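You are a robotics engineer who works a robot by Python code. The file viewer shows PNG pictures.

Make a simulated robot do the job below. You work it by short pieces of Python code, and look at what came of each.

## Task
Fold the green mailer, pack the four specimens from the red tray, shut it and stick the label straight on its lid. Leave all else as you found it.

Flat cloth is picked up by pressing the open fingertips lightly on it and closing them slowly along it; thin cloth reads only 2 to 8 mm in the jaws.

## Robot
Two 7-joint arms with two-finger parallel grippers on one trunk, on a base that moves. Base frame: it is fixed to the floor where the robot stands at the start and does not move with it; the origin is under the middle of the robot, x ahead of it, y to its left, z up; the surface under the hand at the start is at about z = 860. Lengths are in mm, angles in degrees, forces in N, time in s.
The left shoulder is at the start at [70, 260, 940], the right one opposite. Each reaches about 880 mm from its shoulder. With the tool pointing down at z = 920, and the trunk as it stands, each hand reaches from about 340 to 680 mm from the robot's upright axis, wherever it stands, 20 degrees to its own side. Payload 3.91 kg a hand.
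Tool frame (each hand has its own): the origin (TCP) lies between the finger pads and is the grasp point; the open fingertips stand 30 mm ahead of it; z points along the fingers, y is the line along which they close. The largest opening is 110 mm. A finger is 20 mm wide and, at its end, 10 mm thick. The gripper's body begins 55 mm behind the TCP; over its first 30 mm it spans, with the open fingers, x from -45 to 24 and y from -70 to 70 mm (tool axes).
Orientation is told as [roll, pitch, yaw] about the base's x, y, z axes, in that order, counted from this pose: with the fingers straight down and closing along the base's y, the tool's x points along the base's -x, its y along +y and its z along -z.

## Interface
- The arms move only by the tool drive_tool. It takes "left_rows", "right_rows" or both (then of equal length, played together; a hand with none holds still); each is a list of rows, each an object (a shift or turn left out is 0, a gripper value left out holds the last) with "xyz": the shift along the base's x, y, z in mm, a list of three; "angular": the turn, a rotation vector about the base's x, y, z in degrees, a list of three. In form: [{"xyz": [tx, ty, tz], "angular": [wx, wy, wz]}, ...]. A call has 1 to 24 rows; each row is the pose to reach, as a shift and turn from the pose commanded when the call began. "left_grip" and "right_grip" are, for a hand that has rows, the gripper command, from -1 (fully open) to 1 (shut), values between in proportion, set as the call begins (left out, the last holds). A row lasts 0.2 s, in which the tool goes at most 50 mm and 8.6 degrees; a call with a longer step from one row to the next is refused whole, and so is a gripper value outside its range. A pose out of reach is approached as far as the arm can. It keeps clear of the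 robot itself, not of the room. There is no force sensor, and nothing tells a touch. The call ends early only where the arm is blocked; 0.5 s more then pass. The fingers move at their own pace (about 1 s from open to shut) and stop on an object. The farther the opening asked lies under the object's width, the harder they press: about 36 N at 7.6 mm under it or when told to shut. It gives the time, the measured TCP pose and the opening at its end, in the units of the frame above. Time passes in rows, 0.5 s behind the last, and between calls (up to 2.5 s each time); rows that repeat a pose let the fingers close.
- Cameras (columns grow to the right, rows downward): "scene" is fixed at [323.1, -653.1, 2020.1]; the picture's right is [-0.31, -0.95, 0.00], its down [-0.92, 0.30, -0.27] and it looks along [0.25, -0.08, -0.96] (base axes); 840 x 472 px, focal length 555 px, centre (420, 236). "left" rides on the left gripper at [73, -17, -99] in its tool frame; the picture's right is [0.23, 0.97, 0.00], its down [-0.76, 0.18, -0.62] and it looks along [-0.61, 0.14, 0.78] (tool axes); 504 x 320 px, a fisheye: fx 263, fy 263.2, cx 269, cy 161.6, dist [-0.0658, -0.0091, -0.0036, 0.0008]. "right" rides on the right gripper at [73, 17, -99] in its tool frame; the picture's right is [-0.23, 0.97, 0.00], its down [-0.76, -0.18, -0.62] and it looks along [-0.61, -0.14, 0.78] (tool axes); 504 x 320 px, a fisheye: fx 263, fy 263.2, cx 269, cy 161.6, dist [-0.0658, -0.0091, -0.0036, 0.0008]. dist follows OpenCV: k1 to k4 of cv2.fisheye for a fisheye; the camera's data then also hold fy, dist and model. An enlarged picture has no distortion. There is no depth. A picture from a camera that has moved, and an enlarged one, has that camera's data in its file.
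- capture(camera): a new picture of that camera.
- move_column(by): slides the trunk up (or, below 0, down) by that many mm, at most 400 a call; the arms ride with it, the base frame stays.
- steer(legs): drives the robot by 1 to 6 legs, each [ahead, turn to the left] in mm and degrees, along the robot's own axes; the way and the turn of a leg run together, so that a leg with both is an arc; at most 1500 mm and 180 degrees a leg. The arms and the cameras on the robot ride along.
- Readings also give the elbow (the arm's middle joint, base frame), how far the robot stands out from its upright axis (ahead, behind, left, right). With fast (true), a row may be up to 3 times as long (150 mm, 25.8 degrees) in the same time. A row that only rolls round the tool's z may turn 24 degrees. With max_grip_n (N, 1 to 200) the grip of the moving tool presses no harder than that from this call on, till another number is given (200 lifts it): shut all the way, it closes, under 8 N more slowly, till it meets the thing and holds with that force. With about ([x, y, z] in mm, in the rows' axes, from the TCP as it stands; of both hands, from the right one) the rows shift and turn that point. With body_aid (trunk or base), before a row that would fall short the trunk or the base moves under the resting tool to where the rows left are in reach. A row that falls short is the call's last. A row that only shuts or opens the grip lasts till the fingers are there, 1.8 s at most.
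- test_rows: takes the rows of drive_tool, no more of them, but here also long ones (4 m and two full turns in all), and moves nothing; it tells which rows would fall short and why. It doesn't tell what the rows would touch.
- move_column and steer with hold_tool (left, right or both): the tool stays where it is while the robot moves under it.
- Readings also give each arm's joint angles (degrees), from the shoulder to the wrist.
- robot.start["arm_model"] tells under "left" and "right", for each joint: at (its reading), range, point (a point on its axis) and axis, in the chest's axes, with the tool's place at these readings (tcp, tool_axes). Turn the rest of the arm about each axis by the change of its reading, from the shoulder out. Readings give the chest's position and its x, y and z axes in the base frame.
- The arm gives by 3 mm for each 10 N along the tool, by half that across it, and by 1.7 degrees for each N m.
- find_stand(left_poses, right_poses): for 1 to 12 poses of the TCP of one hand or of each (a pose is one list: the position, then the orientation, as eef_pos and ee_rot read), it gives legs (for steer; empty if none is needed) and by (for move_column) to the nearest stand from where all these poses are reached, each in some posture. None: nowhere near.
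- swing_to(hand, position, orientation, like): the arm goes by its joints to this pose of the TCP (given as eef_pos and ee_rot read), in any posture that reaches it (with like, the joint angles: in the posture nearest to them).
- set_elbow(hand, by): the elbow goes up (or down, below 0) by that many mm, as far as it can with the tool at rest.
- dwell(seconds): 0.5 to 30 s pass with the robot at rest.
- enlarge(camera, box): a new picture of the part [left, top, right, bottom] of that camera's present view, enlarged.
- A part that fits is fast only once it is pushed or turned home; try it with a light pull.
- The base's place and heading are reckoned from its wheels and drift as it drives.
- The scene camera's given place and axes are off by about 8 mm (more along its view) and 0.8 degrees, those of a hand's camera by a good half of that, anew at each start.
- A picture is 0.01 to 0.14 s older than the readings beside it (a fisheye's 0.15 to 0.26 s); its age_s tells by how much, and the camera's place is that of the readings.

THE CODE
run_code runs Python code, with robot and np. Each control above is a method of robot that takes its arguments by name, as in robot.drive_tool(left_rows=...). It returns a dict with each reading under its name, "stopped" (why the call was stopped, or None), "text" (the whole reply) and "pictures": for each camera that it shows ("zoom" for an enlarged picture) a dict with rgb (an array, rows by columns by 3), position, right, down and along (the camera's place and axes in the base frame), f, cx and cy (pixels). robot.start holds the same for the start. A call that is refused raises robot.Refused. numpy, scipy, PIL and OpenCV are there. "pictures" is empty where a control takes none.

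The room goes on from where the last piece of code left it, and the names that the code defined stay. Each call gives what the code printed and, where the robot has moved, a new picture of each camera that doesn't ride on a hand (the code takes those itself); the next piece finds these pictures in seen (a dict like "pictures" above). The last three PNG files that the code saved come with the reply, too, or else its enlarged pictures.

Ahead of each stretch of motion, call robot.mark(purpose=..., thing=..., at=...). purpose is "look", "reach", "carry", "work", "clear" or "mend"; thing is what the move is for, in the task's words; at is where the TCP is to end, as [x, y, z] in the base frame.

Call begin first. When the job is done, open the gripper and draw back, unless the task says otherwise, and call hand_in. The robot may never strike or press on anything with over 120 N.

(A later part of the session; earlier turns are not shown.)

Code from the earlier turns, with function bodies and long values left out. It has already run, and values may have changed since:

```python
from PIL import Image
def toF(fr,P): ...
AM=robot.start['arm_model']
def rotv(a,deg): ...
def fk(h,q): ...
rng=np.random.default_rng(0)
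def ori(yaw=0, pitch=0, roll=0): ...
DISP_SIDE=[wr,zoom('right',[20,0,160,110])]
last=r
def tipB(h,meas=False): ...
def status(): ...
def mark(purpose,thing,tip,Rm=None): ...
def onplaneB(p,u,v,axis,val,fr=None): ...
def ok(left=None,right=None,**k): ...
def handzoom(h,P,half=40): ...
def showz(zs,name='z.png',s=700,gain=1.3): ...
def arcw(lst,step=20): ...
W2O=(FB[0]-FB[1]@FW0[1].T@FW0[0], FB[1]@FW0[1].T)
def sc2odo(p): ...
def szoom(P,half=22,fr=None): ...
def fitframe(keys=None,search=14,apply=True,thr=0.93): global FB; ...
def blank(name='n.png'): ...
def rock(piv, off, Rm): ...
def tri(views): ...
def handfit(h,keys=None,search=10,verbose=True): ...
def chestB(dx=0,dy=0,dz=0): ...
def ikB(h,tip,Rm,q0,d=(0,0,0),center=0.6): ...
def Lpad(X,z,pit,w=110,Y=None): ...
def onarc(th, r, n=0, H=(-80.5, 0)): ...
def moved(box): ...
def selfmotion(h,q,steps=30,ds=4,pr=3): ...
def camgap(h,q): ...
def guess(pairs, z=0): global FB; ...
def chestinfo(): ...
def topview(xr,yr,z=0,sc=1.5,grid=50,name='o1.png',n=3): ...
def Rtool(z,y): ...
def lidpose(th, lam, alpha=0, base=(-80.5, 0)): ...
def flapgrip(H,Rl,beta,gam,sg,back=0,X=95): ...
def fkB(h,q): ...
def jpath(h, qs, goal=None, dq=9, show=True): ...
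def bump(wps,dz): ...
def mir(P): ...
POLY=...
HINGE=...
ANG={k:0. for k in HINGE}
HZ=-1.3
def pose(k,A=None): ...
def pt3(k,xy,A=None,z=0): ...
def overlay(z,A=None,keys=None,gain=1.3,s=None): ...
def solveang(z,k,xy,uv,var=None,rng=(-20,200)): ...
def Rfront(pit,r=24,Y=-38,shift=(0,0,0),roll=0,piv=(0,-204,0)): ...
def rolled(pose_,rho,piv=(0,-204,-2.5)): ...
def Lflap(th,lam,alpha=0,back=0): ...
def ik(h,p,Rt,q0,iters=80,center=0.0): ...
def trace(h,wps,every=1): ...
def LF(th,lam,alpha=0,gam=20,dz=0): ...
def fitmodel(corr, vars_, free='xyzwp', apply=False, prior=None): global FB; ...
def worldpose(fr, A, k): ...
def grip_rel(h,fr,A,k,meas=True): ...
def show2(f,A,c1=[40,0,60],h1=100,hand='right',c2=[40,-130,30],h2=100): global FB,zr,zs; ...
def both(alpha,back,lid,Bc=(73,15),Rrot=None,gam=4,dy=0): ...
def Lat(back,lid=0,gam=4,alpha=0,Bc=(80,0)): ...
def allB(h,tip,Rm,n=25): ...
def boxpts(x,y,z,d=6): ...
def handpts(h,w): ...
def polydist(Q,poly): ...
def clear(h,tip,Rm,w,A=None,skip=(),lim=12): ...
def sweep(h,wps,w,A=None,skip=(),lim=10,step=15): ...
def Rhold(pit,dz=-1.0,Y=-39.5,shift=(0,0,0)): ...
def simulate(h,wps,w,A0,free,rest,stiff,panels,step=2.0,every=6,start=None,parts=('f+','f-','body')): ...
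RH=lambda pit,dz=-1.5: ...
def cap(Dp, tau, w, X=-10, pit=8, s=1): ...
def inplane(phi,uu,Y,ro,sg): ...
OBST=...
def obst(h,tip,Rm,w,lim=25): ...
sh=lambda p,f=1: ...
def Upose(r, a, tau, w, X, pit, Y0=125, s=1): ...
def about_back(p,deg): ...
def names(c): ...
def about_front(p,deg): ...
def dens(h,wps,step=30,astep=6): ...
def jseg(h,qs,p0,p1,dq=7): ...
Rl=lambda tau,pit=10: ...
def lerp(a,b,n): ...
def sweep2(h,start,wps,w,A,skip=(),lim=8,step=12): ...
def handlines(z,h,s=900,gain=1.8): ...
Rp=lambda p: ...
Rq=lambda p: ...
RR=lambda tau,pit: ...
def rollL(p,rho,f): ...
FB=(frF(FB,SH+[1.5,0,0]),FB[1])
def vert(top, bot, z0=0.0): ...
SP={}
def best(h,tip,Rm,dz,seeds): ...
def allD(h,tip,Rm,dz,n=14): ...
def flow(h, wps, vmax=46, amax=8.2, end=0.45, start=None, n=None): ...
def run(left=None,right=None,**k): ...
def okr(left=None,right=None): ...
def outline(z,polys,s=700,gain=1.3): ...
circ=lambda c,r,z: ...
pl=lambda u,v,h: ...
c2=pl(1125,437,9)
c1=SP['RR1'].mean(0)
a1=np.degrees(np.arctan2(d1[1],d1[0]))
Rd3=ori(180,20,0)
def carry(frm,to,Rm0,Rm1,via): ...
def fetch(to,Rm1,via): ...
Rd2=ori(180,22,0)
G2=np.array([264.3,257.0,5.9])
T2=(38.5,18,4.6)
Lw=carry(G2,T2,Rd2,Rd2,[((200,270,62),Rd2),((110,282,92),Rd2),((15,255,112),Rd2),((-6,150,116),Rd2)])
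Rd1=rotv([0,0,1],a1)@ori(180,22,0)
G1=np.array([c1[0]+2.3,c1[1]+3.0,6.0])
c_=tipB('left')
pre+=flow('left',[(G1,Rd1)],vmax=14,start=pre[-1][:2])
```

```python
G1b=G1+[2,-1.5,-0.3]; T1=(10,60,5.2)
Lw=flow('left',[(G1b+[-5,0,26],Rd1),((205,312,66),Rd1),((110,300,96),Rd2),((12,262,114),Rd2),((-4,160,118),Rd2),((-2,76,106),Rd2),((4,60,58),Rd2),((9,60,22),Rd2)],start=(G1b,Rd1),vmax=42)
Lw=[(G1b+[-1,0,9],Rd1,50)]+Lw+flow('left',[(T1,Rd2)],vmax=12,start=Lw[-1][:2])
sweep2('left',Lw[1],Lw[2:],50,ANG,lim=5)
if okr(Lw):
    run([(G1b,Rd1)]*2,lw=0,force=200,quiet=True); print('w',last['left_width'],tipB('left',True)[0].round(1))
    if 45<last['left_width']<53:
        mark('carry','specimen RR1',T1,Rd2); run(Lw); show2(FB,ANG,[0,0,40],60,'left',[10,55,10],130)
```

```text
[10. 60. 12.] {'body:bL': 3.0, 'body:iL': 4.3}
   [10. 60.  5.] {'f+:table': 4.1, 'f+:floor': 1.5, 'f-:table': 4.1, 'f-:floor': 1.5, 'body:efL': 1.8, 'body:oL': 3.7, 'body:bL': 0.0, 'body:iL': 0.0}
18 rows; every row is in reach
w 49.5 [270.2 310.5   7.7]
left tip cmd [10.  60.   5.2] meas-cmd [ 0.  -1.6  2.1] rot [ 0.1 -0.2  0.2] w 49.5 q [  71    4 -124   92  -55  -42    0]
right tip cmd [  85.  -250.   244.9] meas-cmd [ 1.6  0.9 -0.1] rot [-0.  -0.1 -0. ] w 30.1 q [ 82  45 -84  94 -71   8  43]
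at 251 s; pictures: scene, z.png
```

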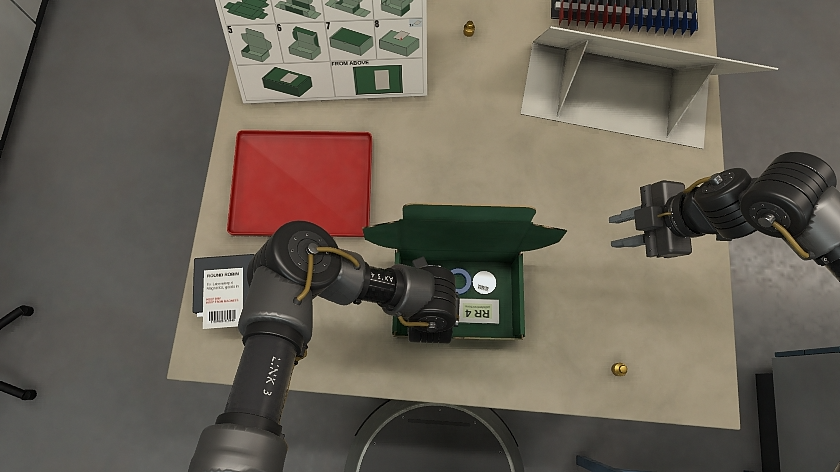

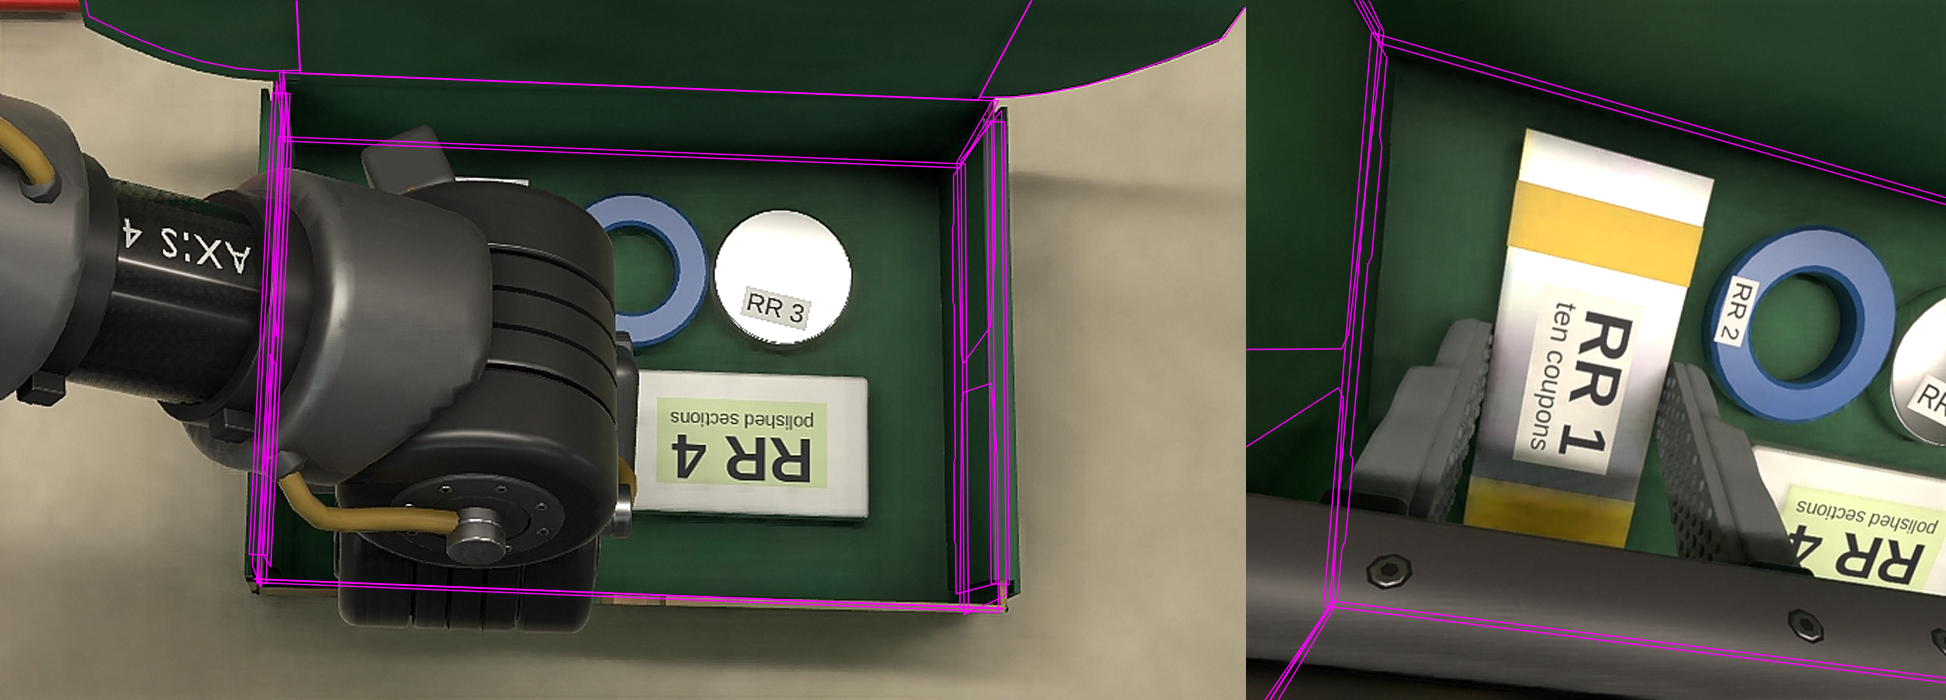

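```python
status()
import inspect
```

```text
left tip cmd [10.  60.   5.2] meas-cmd [ 0.  -1.6  2.1] rot [ 0.1 -0.2  0.2] w 49.5 q [  71    4 -124   92  -55  -42    0]
right tip cmd [  85.  -250.   244.9] meas-cmd [ 1.6  0.9 -0.1] rot [-0.  -0.1 -0. ] w 30.1 q [ 82  45 -84  94 -71   8  43]
at 251 s; pictures: none, as the robot has not moved
```

```python
p=robot.capture(camera='scene')['pictures']['scene']
Image.fromarray(p['rgb']).resize((1680,944),Image.LANCZOS).save('s.png')
show2(FB,ANG,[60,0,130],110,'right',[87,-120,150],130)
print(ANG); print({k:np.array(v).round().tolist() for k,v in POLY.items() if k in('lid','tuck','dL','dR')}); print({k:v for k,v in HINGE.items() if k in('back','lid','tuck','dL','dR')})
```

```text
{'front': 85, 'back': 85, 'lid': -1, 'tuck': 0.0, 'efL': 90, 'ebL': 90, 'dL': 7, 'oL': 90, 'bL': 90, 'iL': 90, 'efR': 90, 'ebR': 90, 'dR': 0.0, 'oR': 90, 'bR': 90, 'iR': 90}
{'lid': [[157.0, 116.0], [314.0, 116.0], [314.0, -116.0], [157.0, -116.0]], 'tuck': [[314.0, 111.0], [368.0, 111.0], [380.0, 105.0], [386.0, 90.0], [386.0, -90.0], [380.0, -105.0], [368.0, -111.0], [314.0, -111.0]], 'dL': [[160.0, 116.0], [162.0, 127.0], [167.0, 138.0], [176.0, 149.0], [189.0, 160.0], [205.0, 171.0], [226.0, 183.0], [284.0, 183.0], [308.0, 116.0]], 'dR': [[160.0, -116.0], [162.0, -127.0], [167.0, -138.0], [176.0, -149.0], [189.0, -160.0], [205.0, -171.0], [226.0, -183.0], [284.0, -183.0], [308.0, -116.0]]}
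{'back': ('floor', (80, 0), (0, -1, 0)), 'lid': ('back', (157, 0), (0, -1, 0)), 'tuck': ('lid', (314.5, 0), (0, -1, 0)), 'dL': ('lid', (0, 116), (1, 0, 0)), 'dR': ('lid', (0, -116), (-1, 0, 0))}
at 251 s; pictures: s.png, z.png
```

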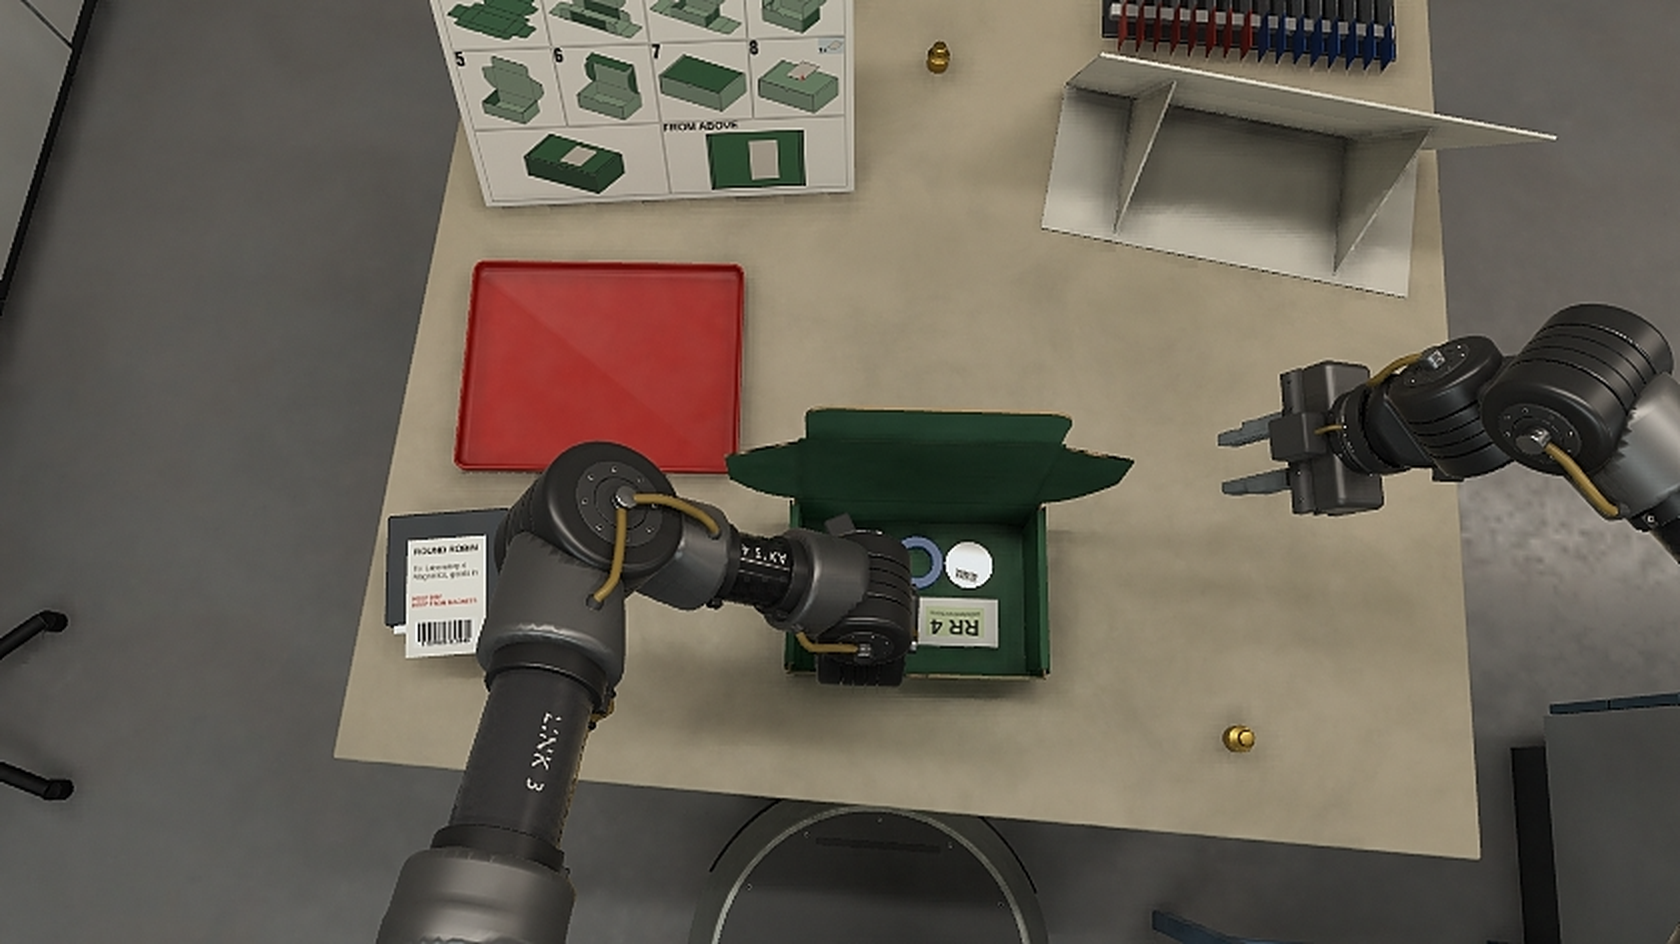

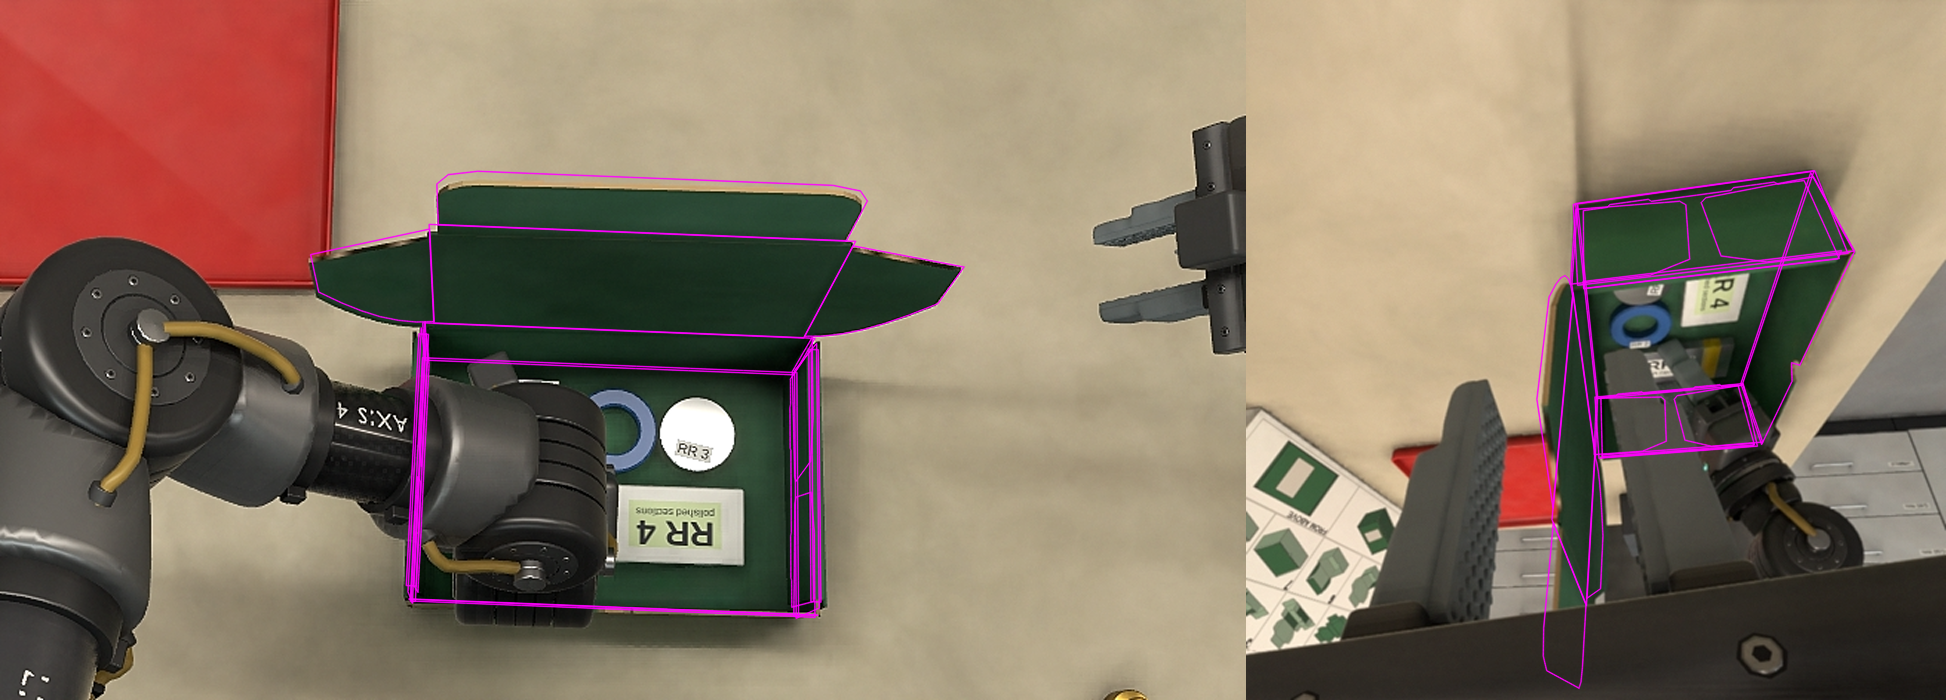

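```python
print(np.array(AM['left']['range']).round().tolist()); print(np.array(AM['right']['range']).round().tolist()); print(HZ)
def AA(al,ph=0,be=0):
    A=dict(ANG); A['lid']=180-ANG['back']-al; A['dL']=A['dR']=ph; A['tuck']=be; return A
def flappose(h,al,ph,u,d,gam,cam,lead=0):
    s=1 if h=='left' else -1; k='dL' if s>0 else 'dR'; A=AA(al,ph)
    tip=pt3(k,(157+u,s*(116+d)),A,HZ); Rk,_=pose(k,AA(al,ph+lead)); U=Rk@[1,0,0]; D=Rk@[0,s,0]
    g=np.radians(gam); z=-U*np.cos(g)-D*np.sin(g); x=(D*np.cos(g)-U*np.sin(g))*(1 if cam=='out' else -1)
    return tip,np.stack([x,np.cross(z,x),z],1)
def fpath(h,cam,g0,g1,g2,u=117,d=42,a1=85,a2=38,ph=96):
    W=[flappose(h,96+(a1-96)*t,ph*t,u,d,g0+(g1-g0)*t,cam) for t in np.linspace(0,1,7)]
    W+=[flappose(h,a1+(a2-a1)*t,ph,u,d,g1+(g2-g1)*t,cam) for t in np.linspace(0,1,5)[1:]]
    return W
def chain(h,W,q0,dz=0):
    q=np.array(q0,float); out=[]
    for w_ in W:
        q,e,mg,_=ikB(h,w_[0],w_[1],q,(0,0,dz),0.4); out.append((q,e,mg))
    return out
qL=np.array(last['left_joint angles'],float); qR=np.array(last['right_joint angles'],float)
for h,q0 in (('left',qL),('right',qR)):
  for cam in ('in','out'):
    for g in (0,15,30):
      for dz in (0,-120):
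        W=fpath(h,cam,g,g,g); o=chain(h,W,q0,dz)
        print(h,cam,g,dz,'e',[round(x[1]) for x in o],'mg',[round(x[2]) for x in o],o[0][0].round().astype(int),o[6][0].round().astype(int),o[-1][0].round().astype(int))
```

```text
[[-66.0, 170.0], [-23.0, 147.0], [-147.0, 147.0], [2.0, 144.0], [-84.0, 84.0], [-115.0, 115.0], [-172.0, 172.0]]
[[-66.0, 170.0], [-23.0, 147.0], [-147.0, 147.0], [2.0, 144.0], [-84.0, 84.0], [-115.0, 115.0], [-172.0, 172.0]]
-1.3
left in 0 0 e [0, 0, 0, 0, 0, 0, 0, 0, 0, 2, 44] mg [15, 21, 24, 22, 20, 19, 18, 17, 11, 0, 0] [ 102   12 -132   84  -53   21 -106] [  96   15 -115  106  -66   -6    7] [  83  -14 -147  119  -84  -59   72]
left in 0 -120 e [0, 0, 0, 0, 0, 0, 0, 0, 0, 0, 39] mg [19, 21, 20, 19, 19, 19, 19, 18, 8, 2, 0] [ 115   14 -128   89  -61   30 -106] [ 113   16 -115  112  -65    9   12] [ 105  -23 -143  140  -84  -47   89]
left in 15 0 e [0, 0, 0, 0, 0, 0, 0, 0, 5, 51, 2] mg [17, 23, 27, 30, 25, 19, 15, 9, 0, 0, 0] [ 101   23 -130   88  -42   22 -109] [  96   11 -119  116  -69  -25   21] [  67    5 -145  117   -4 -115  -24]
left in 15 -120 e [0, 0, 0, 0, 0, 0, 0, 0, 0, 42, 87] mg [24, 29, 27, 24, 21, 19, 16, 9, 2, 0, 0] [ 112   26 -123   93  -53   29 -107] [ 115   12 -117  123  -68   -9   26] [ 104  -23 -146  136  -84  -49   88]
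left in 30 0 e [0, 0, 0, 0, 0, 0, 0, 6, 54, 98, 41] mg [19, 25, 29, 25, 20, 16, 7, 0, 0, 0, 0] [  97   32 -128   89  -31   26 -113] [  96    0 -129  122  -77  -42   44] [  65    3 -147  109  -13 -115  -15]
left in 30 -120 e [0, 0, 0, 0, 0, 0, 0, 0, 43, 90, 134] mg [33, 36, 26, 17, 12, 10, 12, 2, 0, 0, 0] [ 105   37 -114   94  -48   30 -111] [ 117    1 -124  132  -72  -26   46] [ 103  -23 -147  132  -84  -48   86]
left out 0 0 e [0, 0, 0, 0, 0, 0, 22, 43, 50, 0, 0] mg [6, 9, 11, 13, 14, 5, 0, 0, 0, 17, 10] [  89   18 -105   78  -78    8   63] [ 80  20 -91  99 -84 -12 172] [  34   24  -79  122  -66 -105  153]
left out 0 -120 e [0, 0, 0, 0, 0, 0, 39, 68, 86, 73, 0] mg [3, 8, 11, 13, 14, 0, 0, 0, 0, 0, 2] [ 104   18 -107   84  -81   20   67] [ 99  20 -95 101 -84   9 172] [  77   18 -132  140   23 -113  116]
left out 15 0 e [0, 0, 0, 0, 0, 3, 44, 54, 0, 0, 2] mg [13, 16, 17, 16, 14, 0, 0, 0, 14, 6, 0] [ 85  28 -97  83 -71  10  58] [ 73  25 -85 110 -84 -32 172] [  67    6 -145  117   -5 -115  156]
left out 15 -120 e [0, 0, 0, 0, 0, 20, 66, 87, 79, 1, 24] mg [8, 13, 15, 15, 13, 0, 0, 0, 0, 0, 0] [ 99  29 -98  88 -76  20  64] [ 94  25 -89 112 -84  -8 172] [  85    7 -147  137   13 -115  141]
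left out 30 0 e [0, 0, 0, 0, 0, 15, 54, 0, 0, 12, 41] mg [21, 26, 28, 25, 16, 0, 0, 12, 4, 0, 0] [ 78  36 -90  84 -63  15  52] [ 62  27 -81 119 -84 -59 172] [  65    3 -147  109  -13 -115  165]
left out 30 -120 e [0, 0, 0, 0, 0, 38, 85, 82, 6, 31, 61] mg [15, 20, 21, 18, 8, 0, 0, 0, 0, 0, 0] [ 92  38 -90  91 -69  23  61] [ 83  31 -81 125 -84 -32 172] [  83    7 -146  132   -2 -115  153]
right in 0 0 e [0, 0, 0, 0, 0, 0, 0, 0, 0, 0, 37] mg [19, 23, 21, 20, 19, 18, 18, 17, 12, 0, 0] [ 100    9 -128   79  -58   22 -111] [  95   13 -114  102  -66   -5    3] [  83  -15 -147  118  -84  -63   69]
right in 0 -120 e [0, 0, 0, 0, 0, 0, 0, 0, 0, 0, 35] mg [18, 18, 17, 17, 18, 18, 18, 18, 10, 4, 0] [ 112   11 -124   84  -66   30 -111] [ 112   13 -114  109  -66    9    8] [ 105  -23 -143  138  -84  -49   86]
right in 15 0 e [0, 0, 0, 0, 0, 0, 0, 0, 0, 45, 0] mg [24, 29, 31, 27, 23, 18, 14, 10, 0, 0, 0] [  97   20 -123   83  -49   22 -115] [  94   10 -116  113  -70  -25   16] [  55   14 -121  115  -45 -115  -12]
right in 15 -120 e [0, 0, 0, 0, 0, 0, 0, 0, 0, 39, 82] mg [25, 24, 24, 22, 20, 17, 16, 12, 4, 0, 0] [ 108   23 -117   87  -59   29 -113] [ 113   11 -115  120  -68   -9   22] [ 104  -23 -146  134  -84  -52   85]
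right in 30 0 e [0, 0, 0, 0, 0, 0, 0, 1, 48, 3, 34] mg [27, 32, 35, 28, 23, 16, 7, 0, 0, 0, 0] [  93   29 -120   84  -39   27 -118] [  94    1 -125  119  -77  -42   37] [  65    1 -147  108  -16 -115  -13]
right in 30 -120 e [0, 0, 0, 0, 0, 0, 0, 0, 40, 86, 129] mg [34, 35, 29, 21, 15, 13, 11, 4, 0, 0, 0] [ 103   32 -113   89  -50   32 -114] [ 115    2 -121  129  -73  -26   41] [ 103  -23 -147  130  -84  -53   83]
right out 0 0 e [0, 0, 0, 0, 0, 0, 14, 35, 43, 0, 0] mg [5, 8, 11, 12, 13, 9, 0, 0, 0, 19, 13] [  89   13 -104   73  -79    8   58] [ 81  17 -92  97 -84 -12 172] [  37   23  -83  120  -69 -102  156]
right out 0 -120 e [0, 0, 0, 0, 0, 0, 30, 60, 78, 70, 0] mg [1, 6, 10, 13, 14, 3, 0, 0, 0, 0, 5] [ 103   14 -105   79  -83   20   62] [ 99  17 -95 100 -84   8 172] [  78   17 -131  139   24 -110  112]
right out 15 0 e [0, 0, 0, 0, 0, 0, 36, 47, 0, 0, 0] mg [11, 14, 16, 16, 14, 1, 0, 0, 16, 9, 0] [ 84  23 -95  77 -73  10  53] [ 75  21 -87 108 -84 -31 172] [  55   14 -120  115  -45 -115  168]
right out 15 -120 e [0, 0, 0, 0, 0, 11, 57, 79, 75, 0, 8] mg [5, 11, 13, 14, 14, 0, 0, 0, 0, 2, 0] [ 97  25 -95  83 -79  20  59] [ 95  22 -90 110 -84  -8 172] [  18   15  -49  137  -84 -115  133]
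right out 30 0 e [0, 0, 0, 0, 0, 7, 46, 0, 0, 3, 34] mg [18, 23, 25, 23, 16, 0, 0, 14, 6, 0, 0] [ 77  31 -87  78 -66  16  47] [ 64  24 -83 117 -84 -57 172] [  65    1 -147  108  -16 -115  167]
right out 30 -120 e [0, 0, 0, 0, 0, 29, 77, 78, 0, 22, 53] mg [11, 17, 19, 17, 12, 0, 0, 0, 0, 0, 0] [ 90  33 -86  85 -73  22  56] [ 85  27 -83 123 -84 -31 172] [  84    4 -147  131   -2 -115  153]
at 251 s; pictures: none, as the robot has not moved
```

```python
z1=szoom([-20,457,100],55); z2=szoom([470,190,20],70)
showz([z1,z2],'z.png',700,1.0)
print(type(DISP_SIDE), len(DISP_SIDE))
try:
    showz(list(DISP_SIDE) if not isinstance(DISP_SIDE,dict) else list(DISP_SIDE.values()),'d.png',600,1.2)
except Exception as e: print(e)
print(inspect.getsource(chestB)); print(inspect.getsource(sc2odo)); print(W2O); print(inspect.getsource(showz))
```

```text
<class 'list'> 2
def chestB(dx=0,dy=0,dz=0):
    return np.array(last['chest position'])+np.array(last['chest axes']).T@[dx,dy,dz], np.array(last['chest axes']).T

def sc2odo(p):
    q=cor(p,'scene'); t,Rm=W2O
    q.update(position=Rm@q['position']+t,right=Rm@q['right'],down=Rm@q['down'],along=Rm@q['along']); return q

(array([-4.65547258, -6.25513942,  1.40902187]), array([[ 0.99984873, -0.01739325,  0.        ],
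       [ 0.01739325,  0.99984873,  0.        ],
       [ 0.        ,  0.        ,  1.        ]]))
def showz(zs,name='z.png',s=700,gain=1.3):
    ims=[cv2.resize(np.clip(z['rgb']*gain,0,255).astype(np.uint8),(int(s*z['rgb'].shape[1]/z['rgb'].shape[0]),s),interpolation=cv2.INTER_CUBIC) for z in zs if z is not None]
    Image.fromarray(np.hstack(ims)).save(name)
at 251 s; pictures: d.png
```

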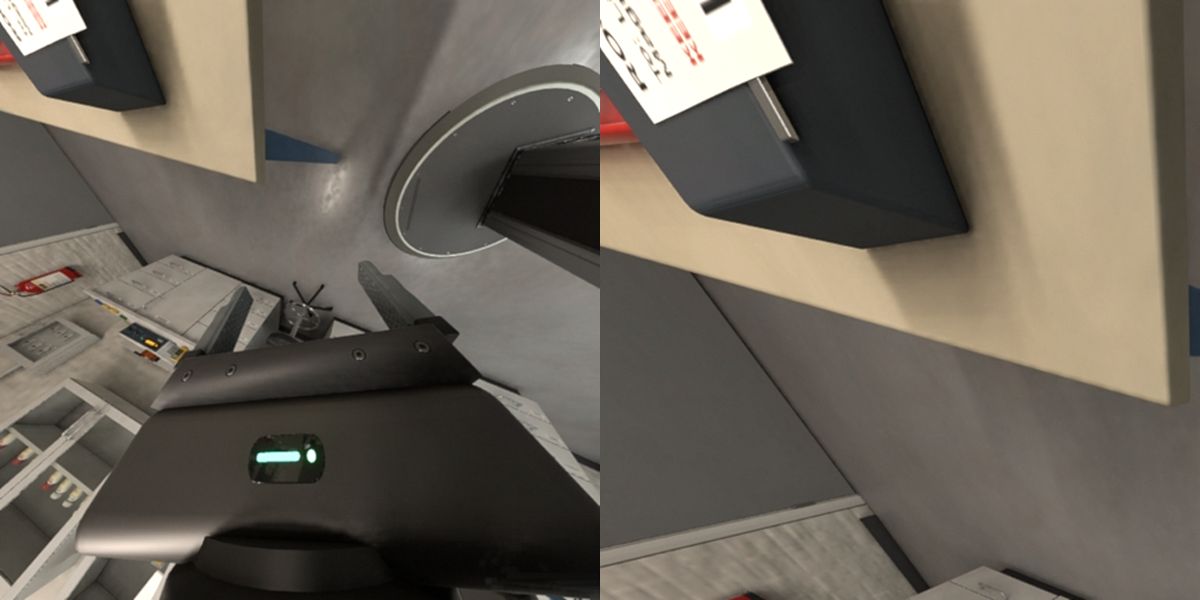

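```python
showz([z1,z2],'z2.png',700,1.0)
```

```text
at 251 s; pictures: none, as the robot has not moved
```

View z2.png

```text
The path z2.png is not an absolute path, it should start with `/`. Maybe you meant /z2.png?
```

```python
z1=szoom([-20,457,100],55); z2=szoom([470,130,20],70)
showz([z1,z2],'z.png',700,1.0)
import os; print(os.getcwd(), os.listdir('.'))
```

```text
/workdir/runs/start0 ['now.json', '.link', 'w2.png', 'r.png', 't.png', '.new', '.mark', 'c.png', 's.png', 'p.png', 'w.png', '.shown', 'z1.png', 'n.png', 'o1.png', 'd.png', 'l.png', 'z.png', 'card.png', 'printed.txt', 'o2.png', 'pics', 'z2.png', 'f.png']
at 251 s; pictures: none, as the robot has not moved
```

View /workdir/runs/start0/z.png

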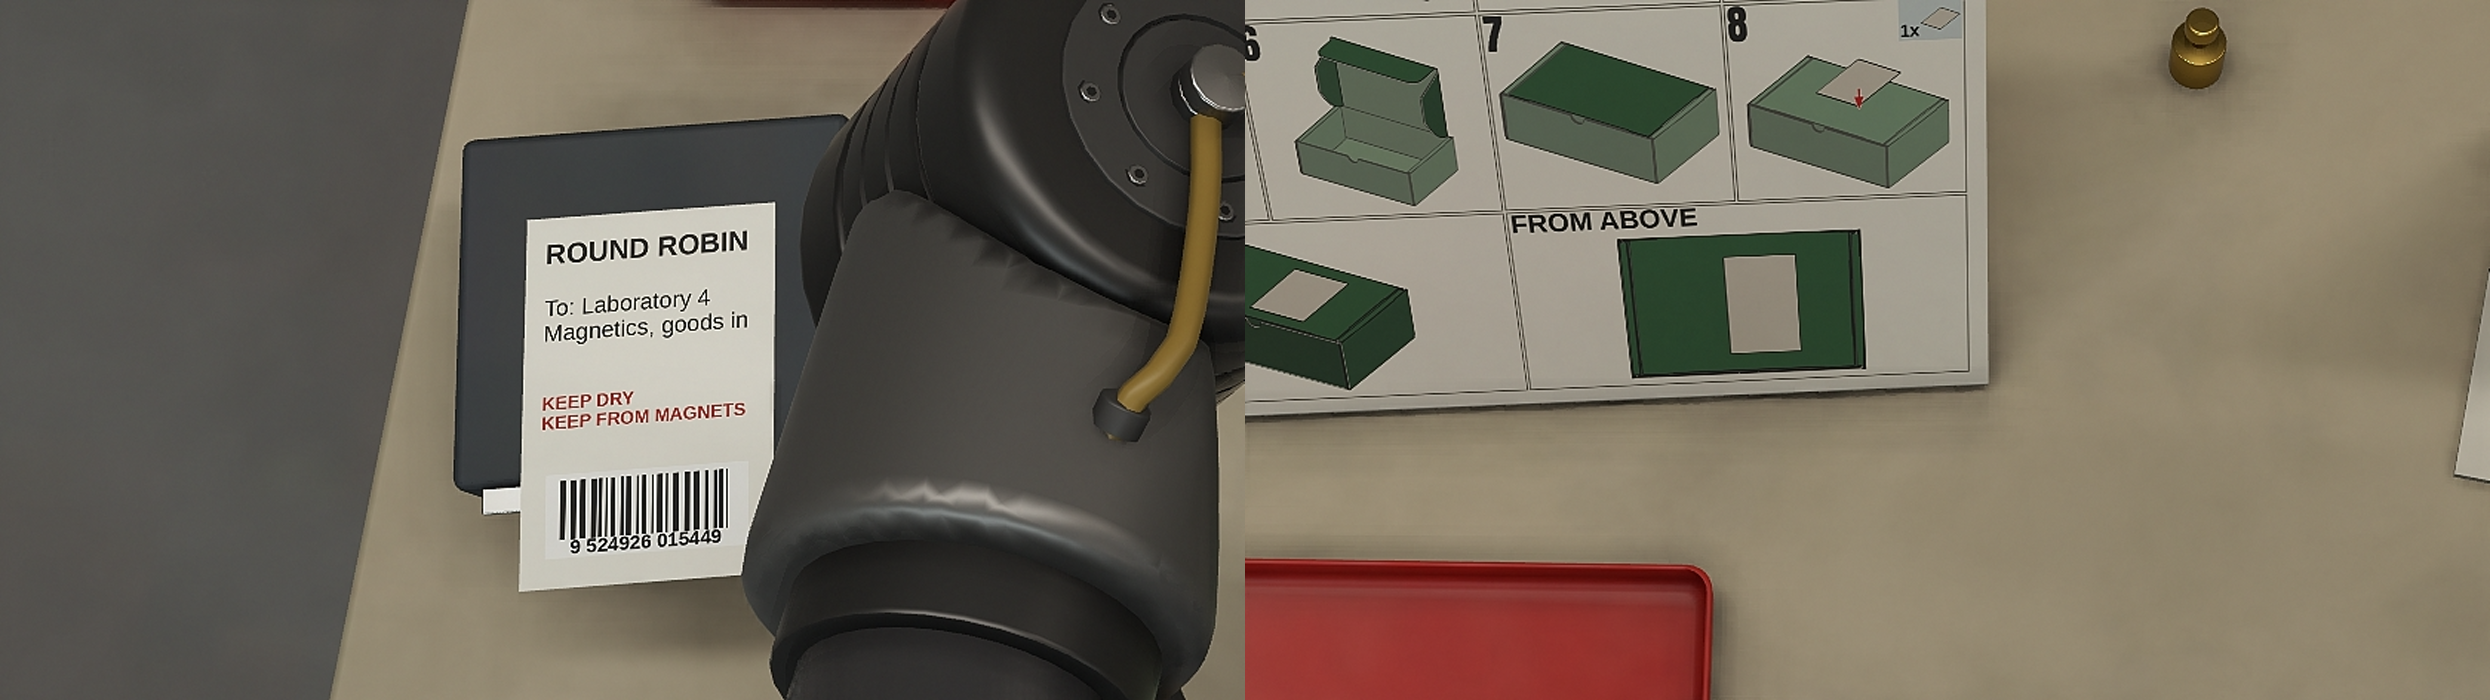

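View /workdir/runs/start0/card.png

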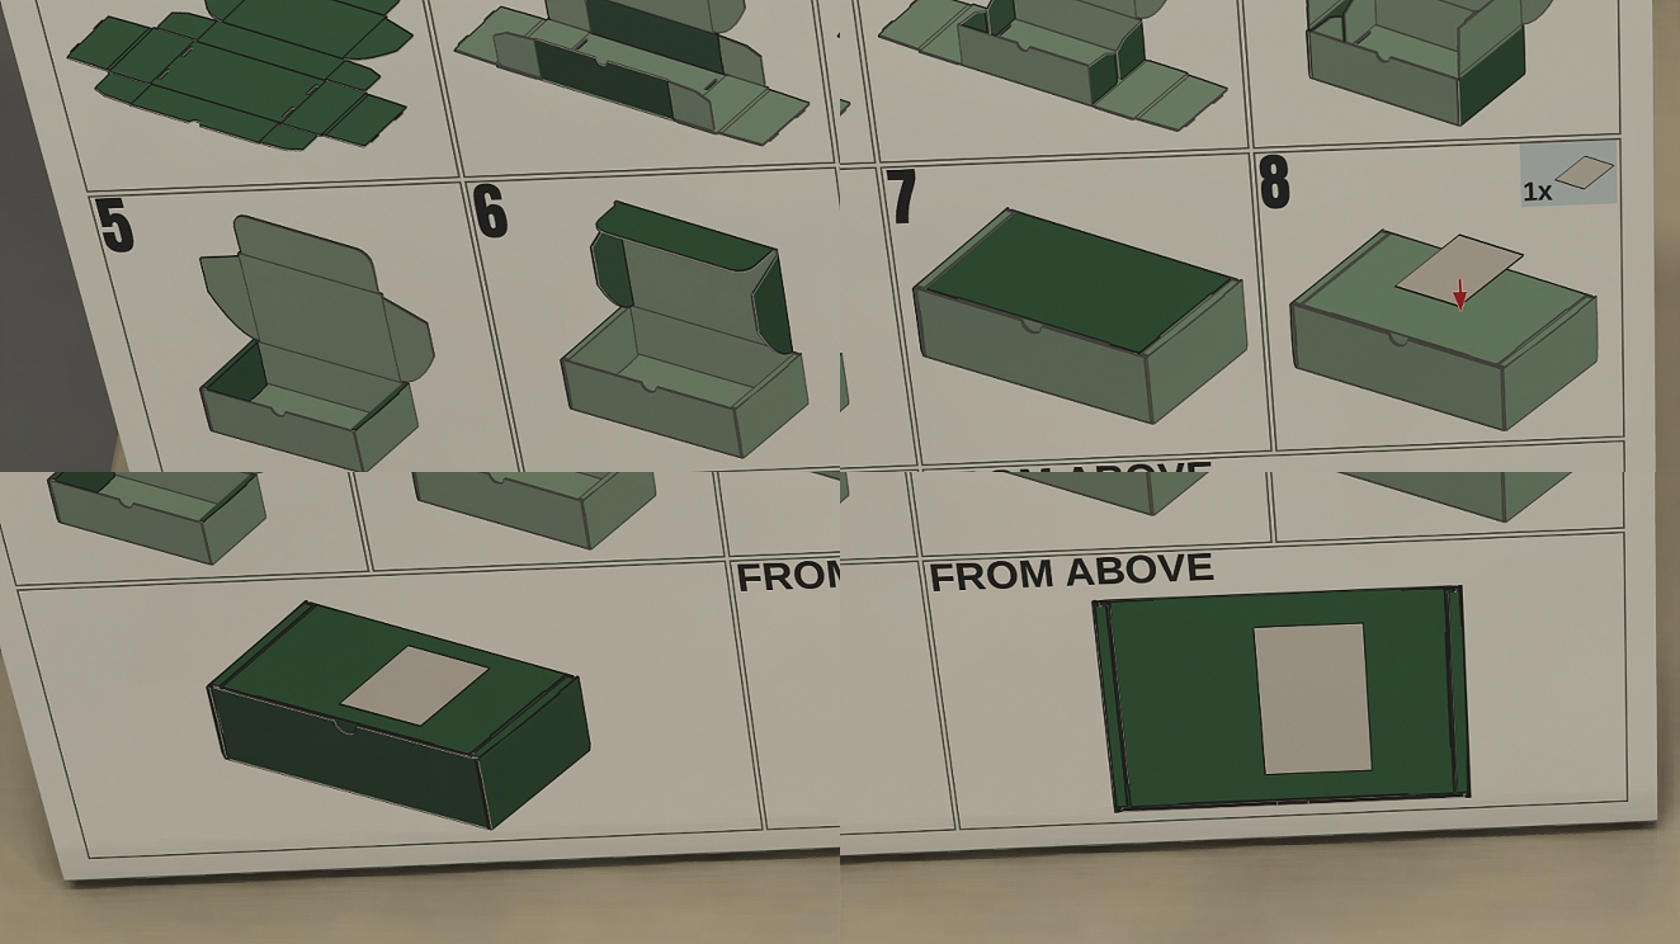

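```python
def allS(h,tip,Rm,d,n=10):
    lim=np.array(AM[h]['range']); out=[]
    for i in range(n):
        q,e,mg,pts=ikB(h,np.array(tip,float),Rm,rng.uniform(lim[:,0],lim[:,1]),d,0.3)
        if e<1.5 and not any(np.abs(q-x[0]).max()<25 for x in out): out.append((q,mg))
    return [(q.round().astype(int).tolist(),round(mg)) for q,mg in sorted(out,key=lambda x:-x[1])[:2]]
def hor(az,el,s=1):
    z=rotv([0,0,1],az)@np.array([np.cos(np.radians(el)),0,-np.sin(np.radians(el))]); return Rtool(z,[0,0,s])
for d in ((0,0,0),(-120,0,0),(-120,0,-150),(-200,0,-150)):
    print(d)
    W=fpath('left','in',12,5,5); o=chain.__call__('left',W,qL) if False else None
    q=qL.copy(); es=[];ms=[]
    for w_ in W:
        q,e,mg,_=ikB('left',w_[0],w_[1],q,d,0.4); es.append(round(e)); ms.append(round(mg))
    print('  flap',es,ms,q.round())
    for az in (0,-30):
        for s in (1,-1):
            print('  az',az,s,'pick',allS('left',[-68,450,103],hor(az+7,8,s),d,8)[:1],'place',allS('left',[-42,-22,90],hor(az,18,s),d,8)[:1])
```

```text
(0, 0, 0)
  flap [0, 0, 0, 0, 0, 0, 0, 0, 0, 18, 60] [17, 22, 26, 26, 22, 19, 18, 15, 7, 0, 0] [  82.  -13. -147.  118.  -84.  -62.   70.]
  az 0 1 pick [([-36, 36, -15, 105, 38, 4, -57], 30)] place [([54, -7, -131, 96, -20, -115, 60], 0)]
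  az 0 -1 pick [([-9, -15, 72, 103, -64, -3, 88], 8)] place [([-15, -11, -53, 92, 55, -4, 77], 12)]
  az -30 1 pick [([-30, 59, -30, 92, 37, 27, -38], 36)] place [([-8, 12, -56, 105, 28, -19, -90], 35)]
  az -30 -1 pick [([17, 65, -110, 85, 80, 10, 160], 4)] place [([25, 18, -107, 101, 68, -32, 109], 16)]
(-120, 0, 0)
  flap [0, 0, 0, 0, 0, 0, 0, 0, 0, 0, 0] [2, 14, 22, 27, 24, 20, 18, 20, 19, 14, 14] [  66.   14. -113.  103.  -70.  -86.    8.]
  az 0 1 pick [([-16, 38, -22, 96, 34, -4, -54], 48)] place [([3, -12, -50, 79, 53, -14, -94], 11)]
  az 0 -1 pick [([-13, 42, -31, 95, 41, -6, 130], 42)] place [([63, -6, -131, 84, -17, -96, -121], 16)]
  az -30 1 pick [([-15, 48, -15, 84, 5, 25, -47], 51)] place [([30, 18, -92, 90, 43, -31, -54], 41)]
  az -30 -1 pick [([-11, 54, -29, 83, 19, 24, 141], 31)] place [([12, 13, -59, 92, 24, -23, 107], 36)]
(-120, 0, -150)
  flap [0, 0, 0, 0, 0, 0, 0, 0, 0, 0, 0] [5, 17, 24, 21, 18, 16, 15, 18, 17, 11, 0] [ 106.  -18. -147.  125.  -84.  -52.   77.]
  az 0 1 pick [([-19, 54, -21, 123, 40, -28, -55], 21)] place [([65, 5, -104, 108, -26, -108, 40], 7)]
  az 0 -1 pick [([21, -15, 84, 121, -84, -33, 105], 0)] place [([76, 0, -126, 108, 14, -107, -157], 8)]
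  az -30 1 pick [([-2, 81, -52, 109, 39, 5, -25], 35)] place [([15, 12, -55, 116, 25, -49, -82], 28)]
  az -30 -1 pick [([15, 82, -72, 108, 43, 5, 156], 16)] place [([30, 20, -76, 116, 39, -51, 108], 28)]
(-200, 0, -150)
  flap [34, 13, 0, 0, 0, 0, 0, 0, 0, 0, 0] [0, 0, 5, 19, 16, 13, 12, 18, 20, 19, 11] [  98.    7. -125.  109.  -73.  -58.   27.]
  az 0 1 pick [([27, 65, -75, 111, 55, -36, -39], 29)] place [([74, 4, -116, 96, 4, -93, 22], 22)]
  az 0 -1 pick [([5, 58, -40, 112, 40, -32, 134], 32)] place [([31, -6, -71, 88, 78, -48, 82], 6)]
  az -30 1 pick [([34, 75, -80, 98, 34, 4, -19], 46)] place [([59, 22, -101, 103, 30, -51, -31], 41)]
  az -30 -1 pick [([-1, 67, -27, 99, 11, 7, 151], 21)] place [([29, 15, -57, 104, 13, -46, 119], 38)]
at 251 s; pictures: none, as the robot has not moved
```

```python
UG,DG=115,50
def fp(h,al,ph,g,back=0):
    p,Rm=flappose(h,al,ph,UG,DG,g,'in'); return p-back*Rm[:,2],Rm
STG=[(96,0,18),(95,16,17),(94,32,16),(92,48,14),(90,64,12),(87,80,10),(83,94,8),(76,98,6),(66,98,3),(55,98,0),(44,97,-3)]
for h,q0 in (('left',qL),('right',qR)):
    W=[fp(h,*s) for s in STG]
    for dz in (0,-60):
        o=chain(h,W,q0,dz); print(h,dz,[round(x[1]) for x in o],[round(x[2]) for x in o],o[0][0].round().astype(int),o[-1][0].round().astype(int))
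    for s,w_ in zip(STG,W):
        c=clear(h,w_[0],w_[1],3,AA(s[0],s[1]),('dL','dR'),16)
        if h=='left': print(s,w_[0].round(),{k:float(v) for k,v in c.items()})
```

```text
left 0 [0, 0, 0, 0, 0, 0, 0, 0, 0, 0, 15] [17, 23, 27, 29, 24, 19, 17, 15, 12, 5, 0] [ 100   26 -130   88  -40   22 -110] [  86  -17 -147  123  -84  -55   77]
left -60 [0, 0, 0, 0, 0, 0, 0, 0, 0, 0, 11] [25, 30, 29, 24, 21, 18, 16, 16, 13, 7, 0] [ 104   29 -122   91  -50   24 -111] [  96  -23 -147  133  -84  -49   88]
(96, 0, 18) [ 99. 166. 190.] {}
(95, 16, 17) [ 83. 164. 191.] {}
(94, 32, 16) [ 68. 158. 192.] {}
(92, 48, 14) [ 54. 149. 192.] {}
(90, 64, 12) [ 42. 138. 190.] {}
(87, 80, 10) [ 32. 125. 188.] {}
(83, 94, 8) [ 23. 113. 183.] {}
(76, 98, 6) [ 11. 109. 175.] {}
(66, 98, 3) [ -5. 109. 160.] {'cam:tuck': 13.8}
(55, 98, 0) [-20. 109. 141.] {'cam:tuck': 13.3}
(44, 97, -3) [-30. 110. 120.] {'body:tuck': 11.3, 'cam:tuck': 15.4}
right 0 [0, 0, 0, 0, 0, 0, 0, 0, 0, 0, 9] [24, 29, 31, 26, 22, 18, 16, 15, 13, 7, 0] [  96   23 -123   83  -47   23 -116] [  85  -17 -147  121  -84  -58   74]
right -60 [0, 0, 0, 0, 0, 0, 0, 0, 0, 0, 7] [29, 29, 26, 23, 20, 17, 16, 16, 14, 8, 0] [ 101   25 -118   86  -54   25 -115] [  96  -23 -147  132  -84  -52   84]
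at 251 s; pictures: none, as the robot has not moved
```

```python
def fkD(h,q,d):
    o,A=chestB(*d); P,Rm,pts,axs=fk(h,q); return toF(FB,o+pts@A.T)
STG=[(96,0,24),(95,16,21),(94,32,18),(92,48,15),(90,64,12),(87,80,10),(83,94,8),(76,98,7),(66,98,6),(55,98,4),(42,97,2)]
for d in ((-80,0,0),(-110,0,0),(-140,0,0)):
  for h,q0 in (('left',qL),('right',qR)):
    q=q0.copy(); es=[];ms=[];el=[]
    for s in STG:
        w_=fp(h,*s); q,e,mg,_=ikB(h,w_[0],w_[1],q,d,0.4); es.append(round(e)); ms.append(round(mg)); el.append(fkD(h,q,d)[3].round().astype(int).tolist())
    print(d,h,es,ms,q.round().astype(int),el[0],el[6],el[-1])
print(OBST); print({k:v for k,v in last.items() if k not in('pictures','text')})
Image.fromarray(robot.enlarge(camera='scene',box=[420,250,840,472])['pictures']['zoom']['rgb']).resize((1400,740)).save('r.png')
```

```text
(-80, 0, 0) left [0, 0, 0, 0, 0, 0, 0, 0, 0, 0, 0] [5, 13, 20, 25, 28, 23, 20, 19, 17, 11, 0] [  83  -12 -147  110  -84  -62   67] [-94, 351, 587] [-87, 318, 571] [-105, 159, 487]
(-80, 0, 0) right [0, 0, 0, 0, 0, 0, 0, 0, 0, 0, 0] [4, 13, 19, 24, 28, 24, 20, 20, 19, 14, 0] [  79   -3 -135  108  -84  -68   50] [-108, -334, 580] [-104, -316, 568] [-112, -222, 466]
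(-110, 0, 0) left [0, 0, 0, 0, 0, 0, 0, 0, 0, 0, 0] [6, 15, 21, 26, 28, 23, 19, 19, 19, 16, 4] [  76    5 -125  105  -80  -70   34] [-118, 328, 566] [-116, 315, 562] [-129, 266, 451]
(-110, 0, 0) right [0, 0, 0, 0, 0, 0, 0, 0, 0, 0, 0] [0, 9, 17, 23, 27, 25, 21, 21, 21, 20, 18] [  75   10 -121  105  -66  -72   13] [-133, -306, 560] [-133, -308, 564] [-149, -302, 446]
(-140, 0, 0) left [0, 0, 0, 0, 0, 0, 0, 0, 0, 0, 0] [0, 10, 17, 23, 28, 24, 21, 21, 22, 21, 23] [  76   11 -121  102  -61  -70    9] [-145, 298, 542] [-145, 305, 559] [-160, 305, 453]
(-140, 0, 0) right [0, 0, 0, 0, 0, 0, 0, 0, 0, 0, 0] [0, 12, 21, 27, 28, 23, 20, 21, 23, 25, 24] [  78   12 -123  102  -50  -69   -2] [-162, -264, 510] [-162, -300, 551] [-177, -314, 461]
{'disp': ([np.float64(-50.0), np.float64(390.0), np.float64(-3.0)], [np.float64(88.0), np.float64(527.0), np.float64(102.0)]), 'label': ([np.float64(-88.0), np.float64(411.0), np.float64(88.0)], [np.float64(38.0), np.float64(503.0), np.float64(106.0)]), 'weight': ([np.float64(-152.0), np.float64(-353.0), np.float64(-3.0)], [np.float64(-118.0), np.float64(-318.0), np.float64(48.0)]), 'tray': ([122, 184, -3], [362, 497, 20])}
{'stopped': None, 'time': 251.5, 'left_eef_pos': [494.1, -736.9, 897.4], 'left_ee_rot': [-0.1, 22.2, 160.4], 'left_width': 49.5, 'left_joint angles': [70.9, 3.6, -124.0, 92.1, -55.4, -42.4, -0.2], 'left_elbow': [530.4, -545.2, 1278.0], 'right_eef_pos': [467.2, -1066.8, 1134.5], 'right_ee_rot': [-5.3, -23.6, 75.7], 'right_width': 30.1, 'right_joint angles': [81.7, 44.7, -83.9, 93.7, -70.9, 8.2, 43.0], 'right_elbow': [192.0, -1233.1, 1381.9], "left joints allow a turn about the tool's z of": [180.0, -360.0], 'trunk travel left (down, up)': [-930.0, 10.0], 'robot x, y, heading': [42.9, -633.5, -21.8], 'stands out': [610.0, 284.0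, 334.0, 578.0], 'chest position': [43.8, -631.5, 1420.5], 'chest axes': [[0.9305, -0.3663, -0.0006], [0.3663, 0.9305, -0.0002], [0.0006, -0.0001, 1.0]]}
at 251 s; pictures: r.png
```

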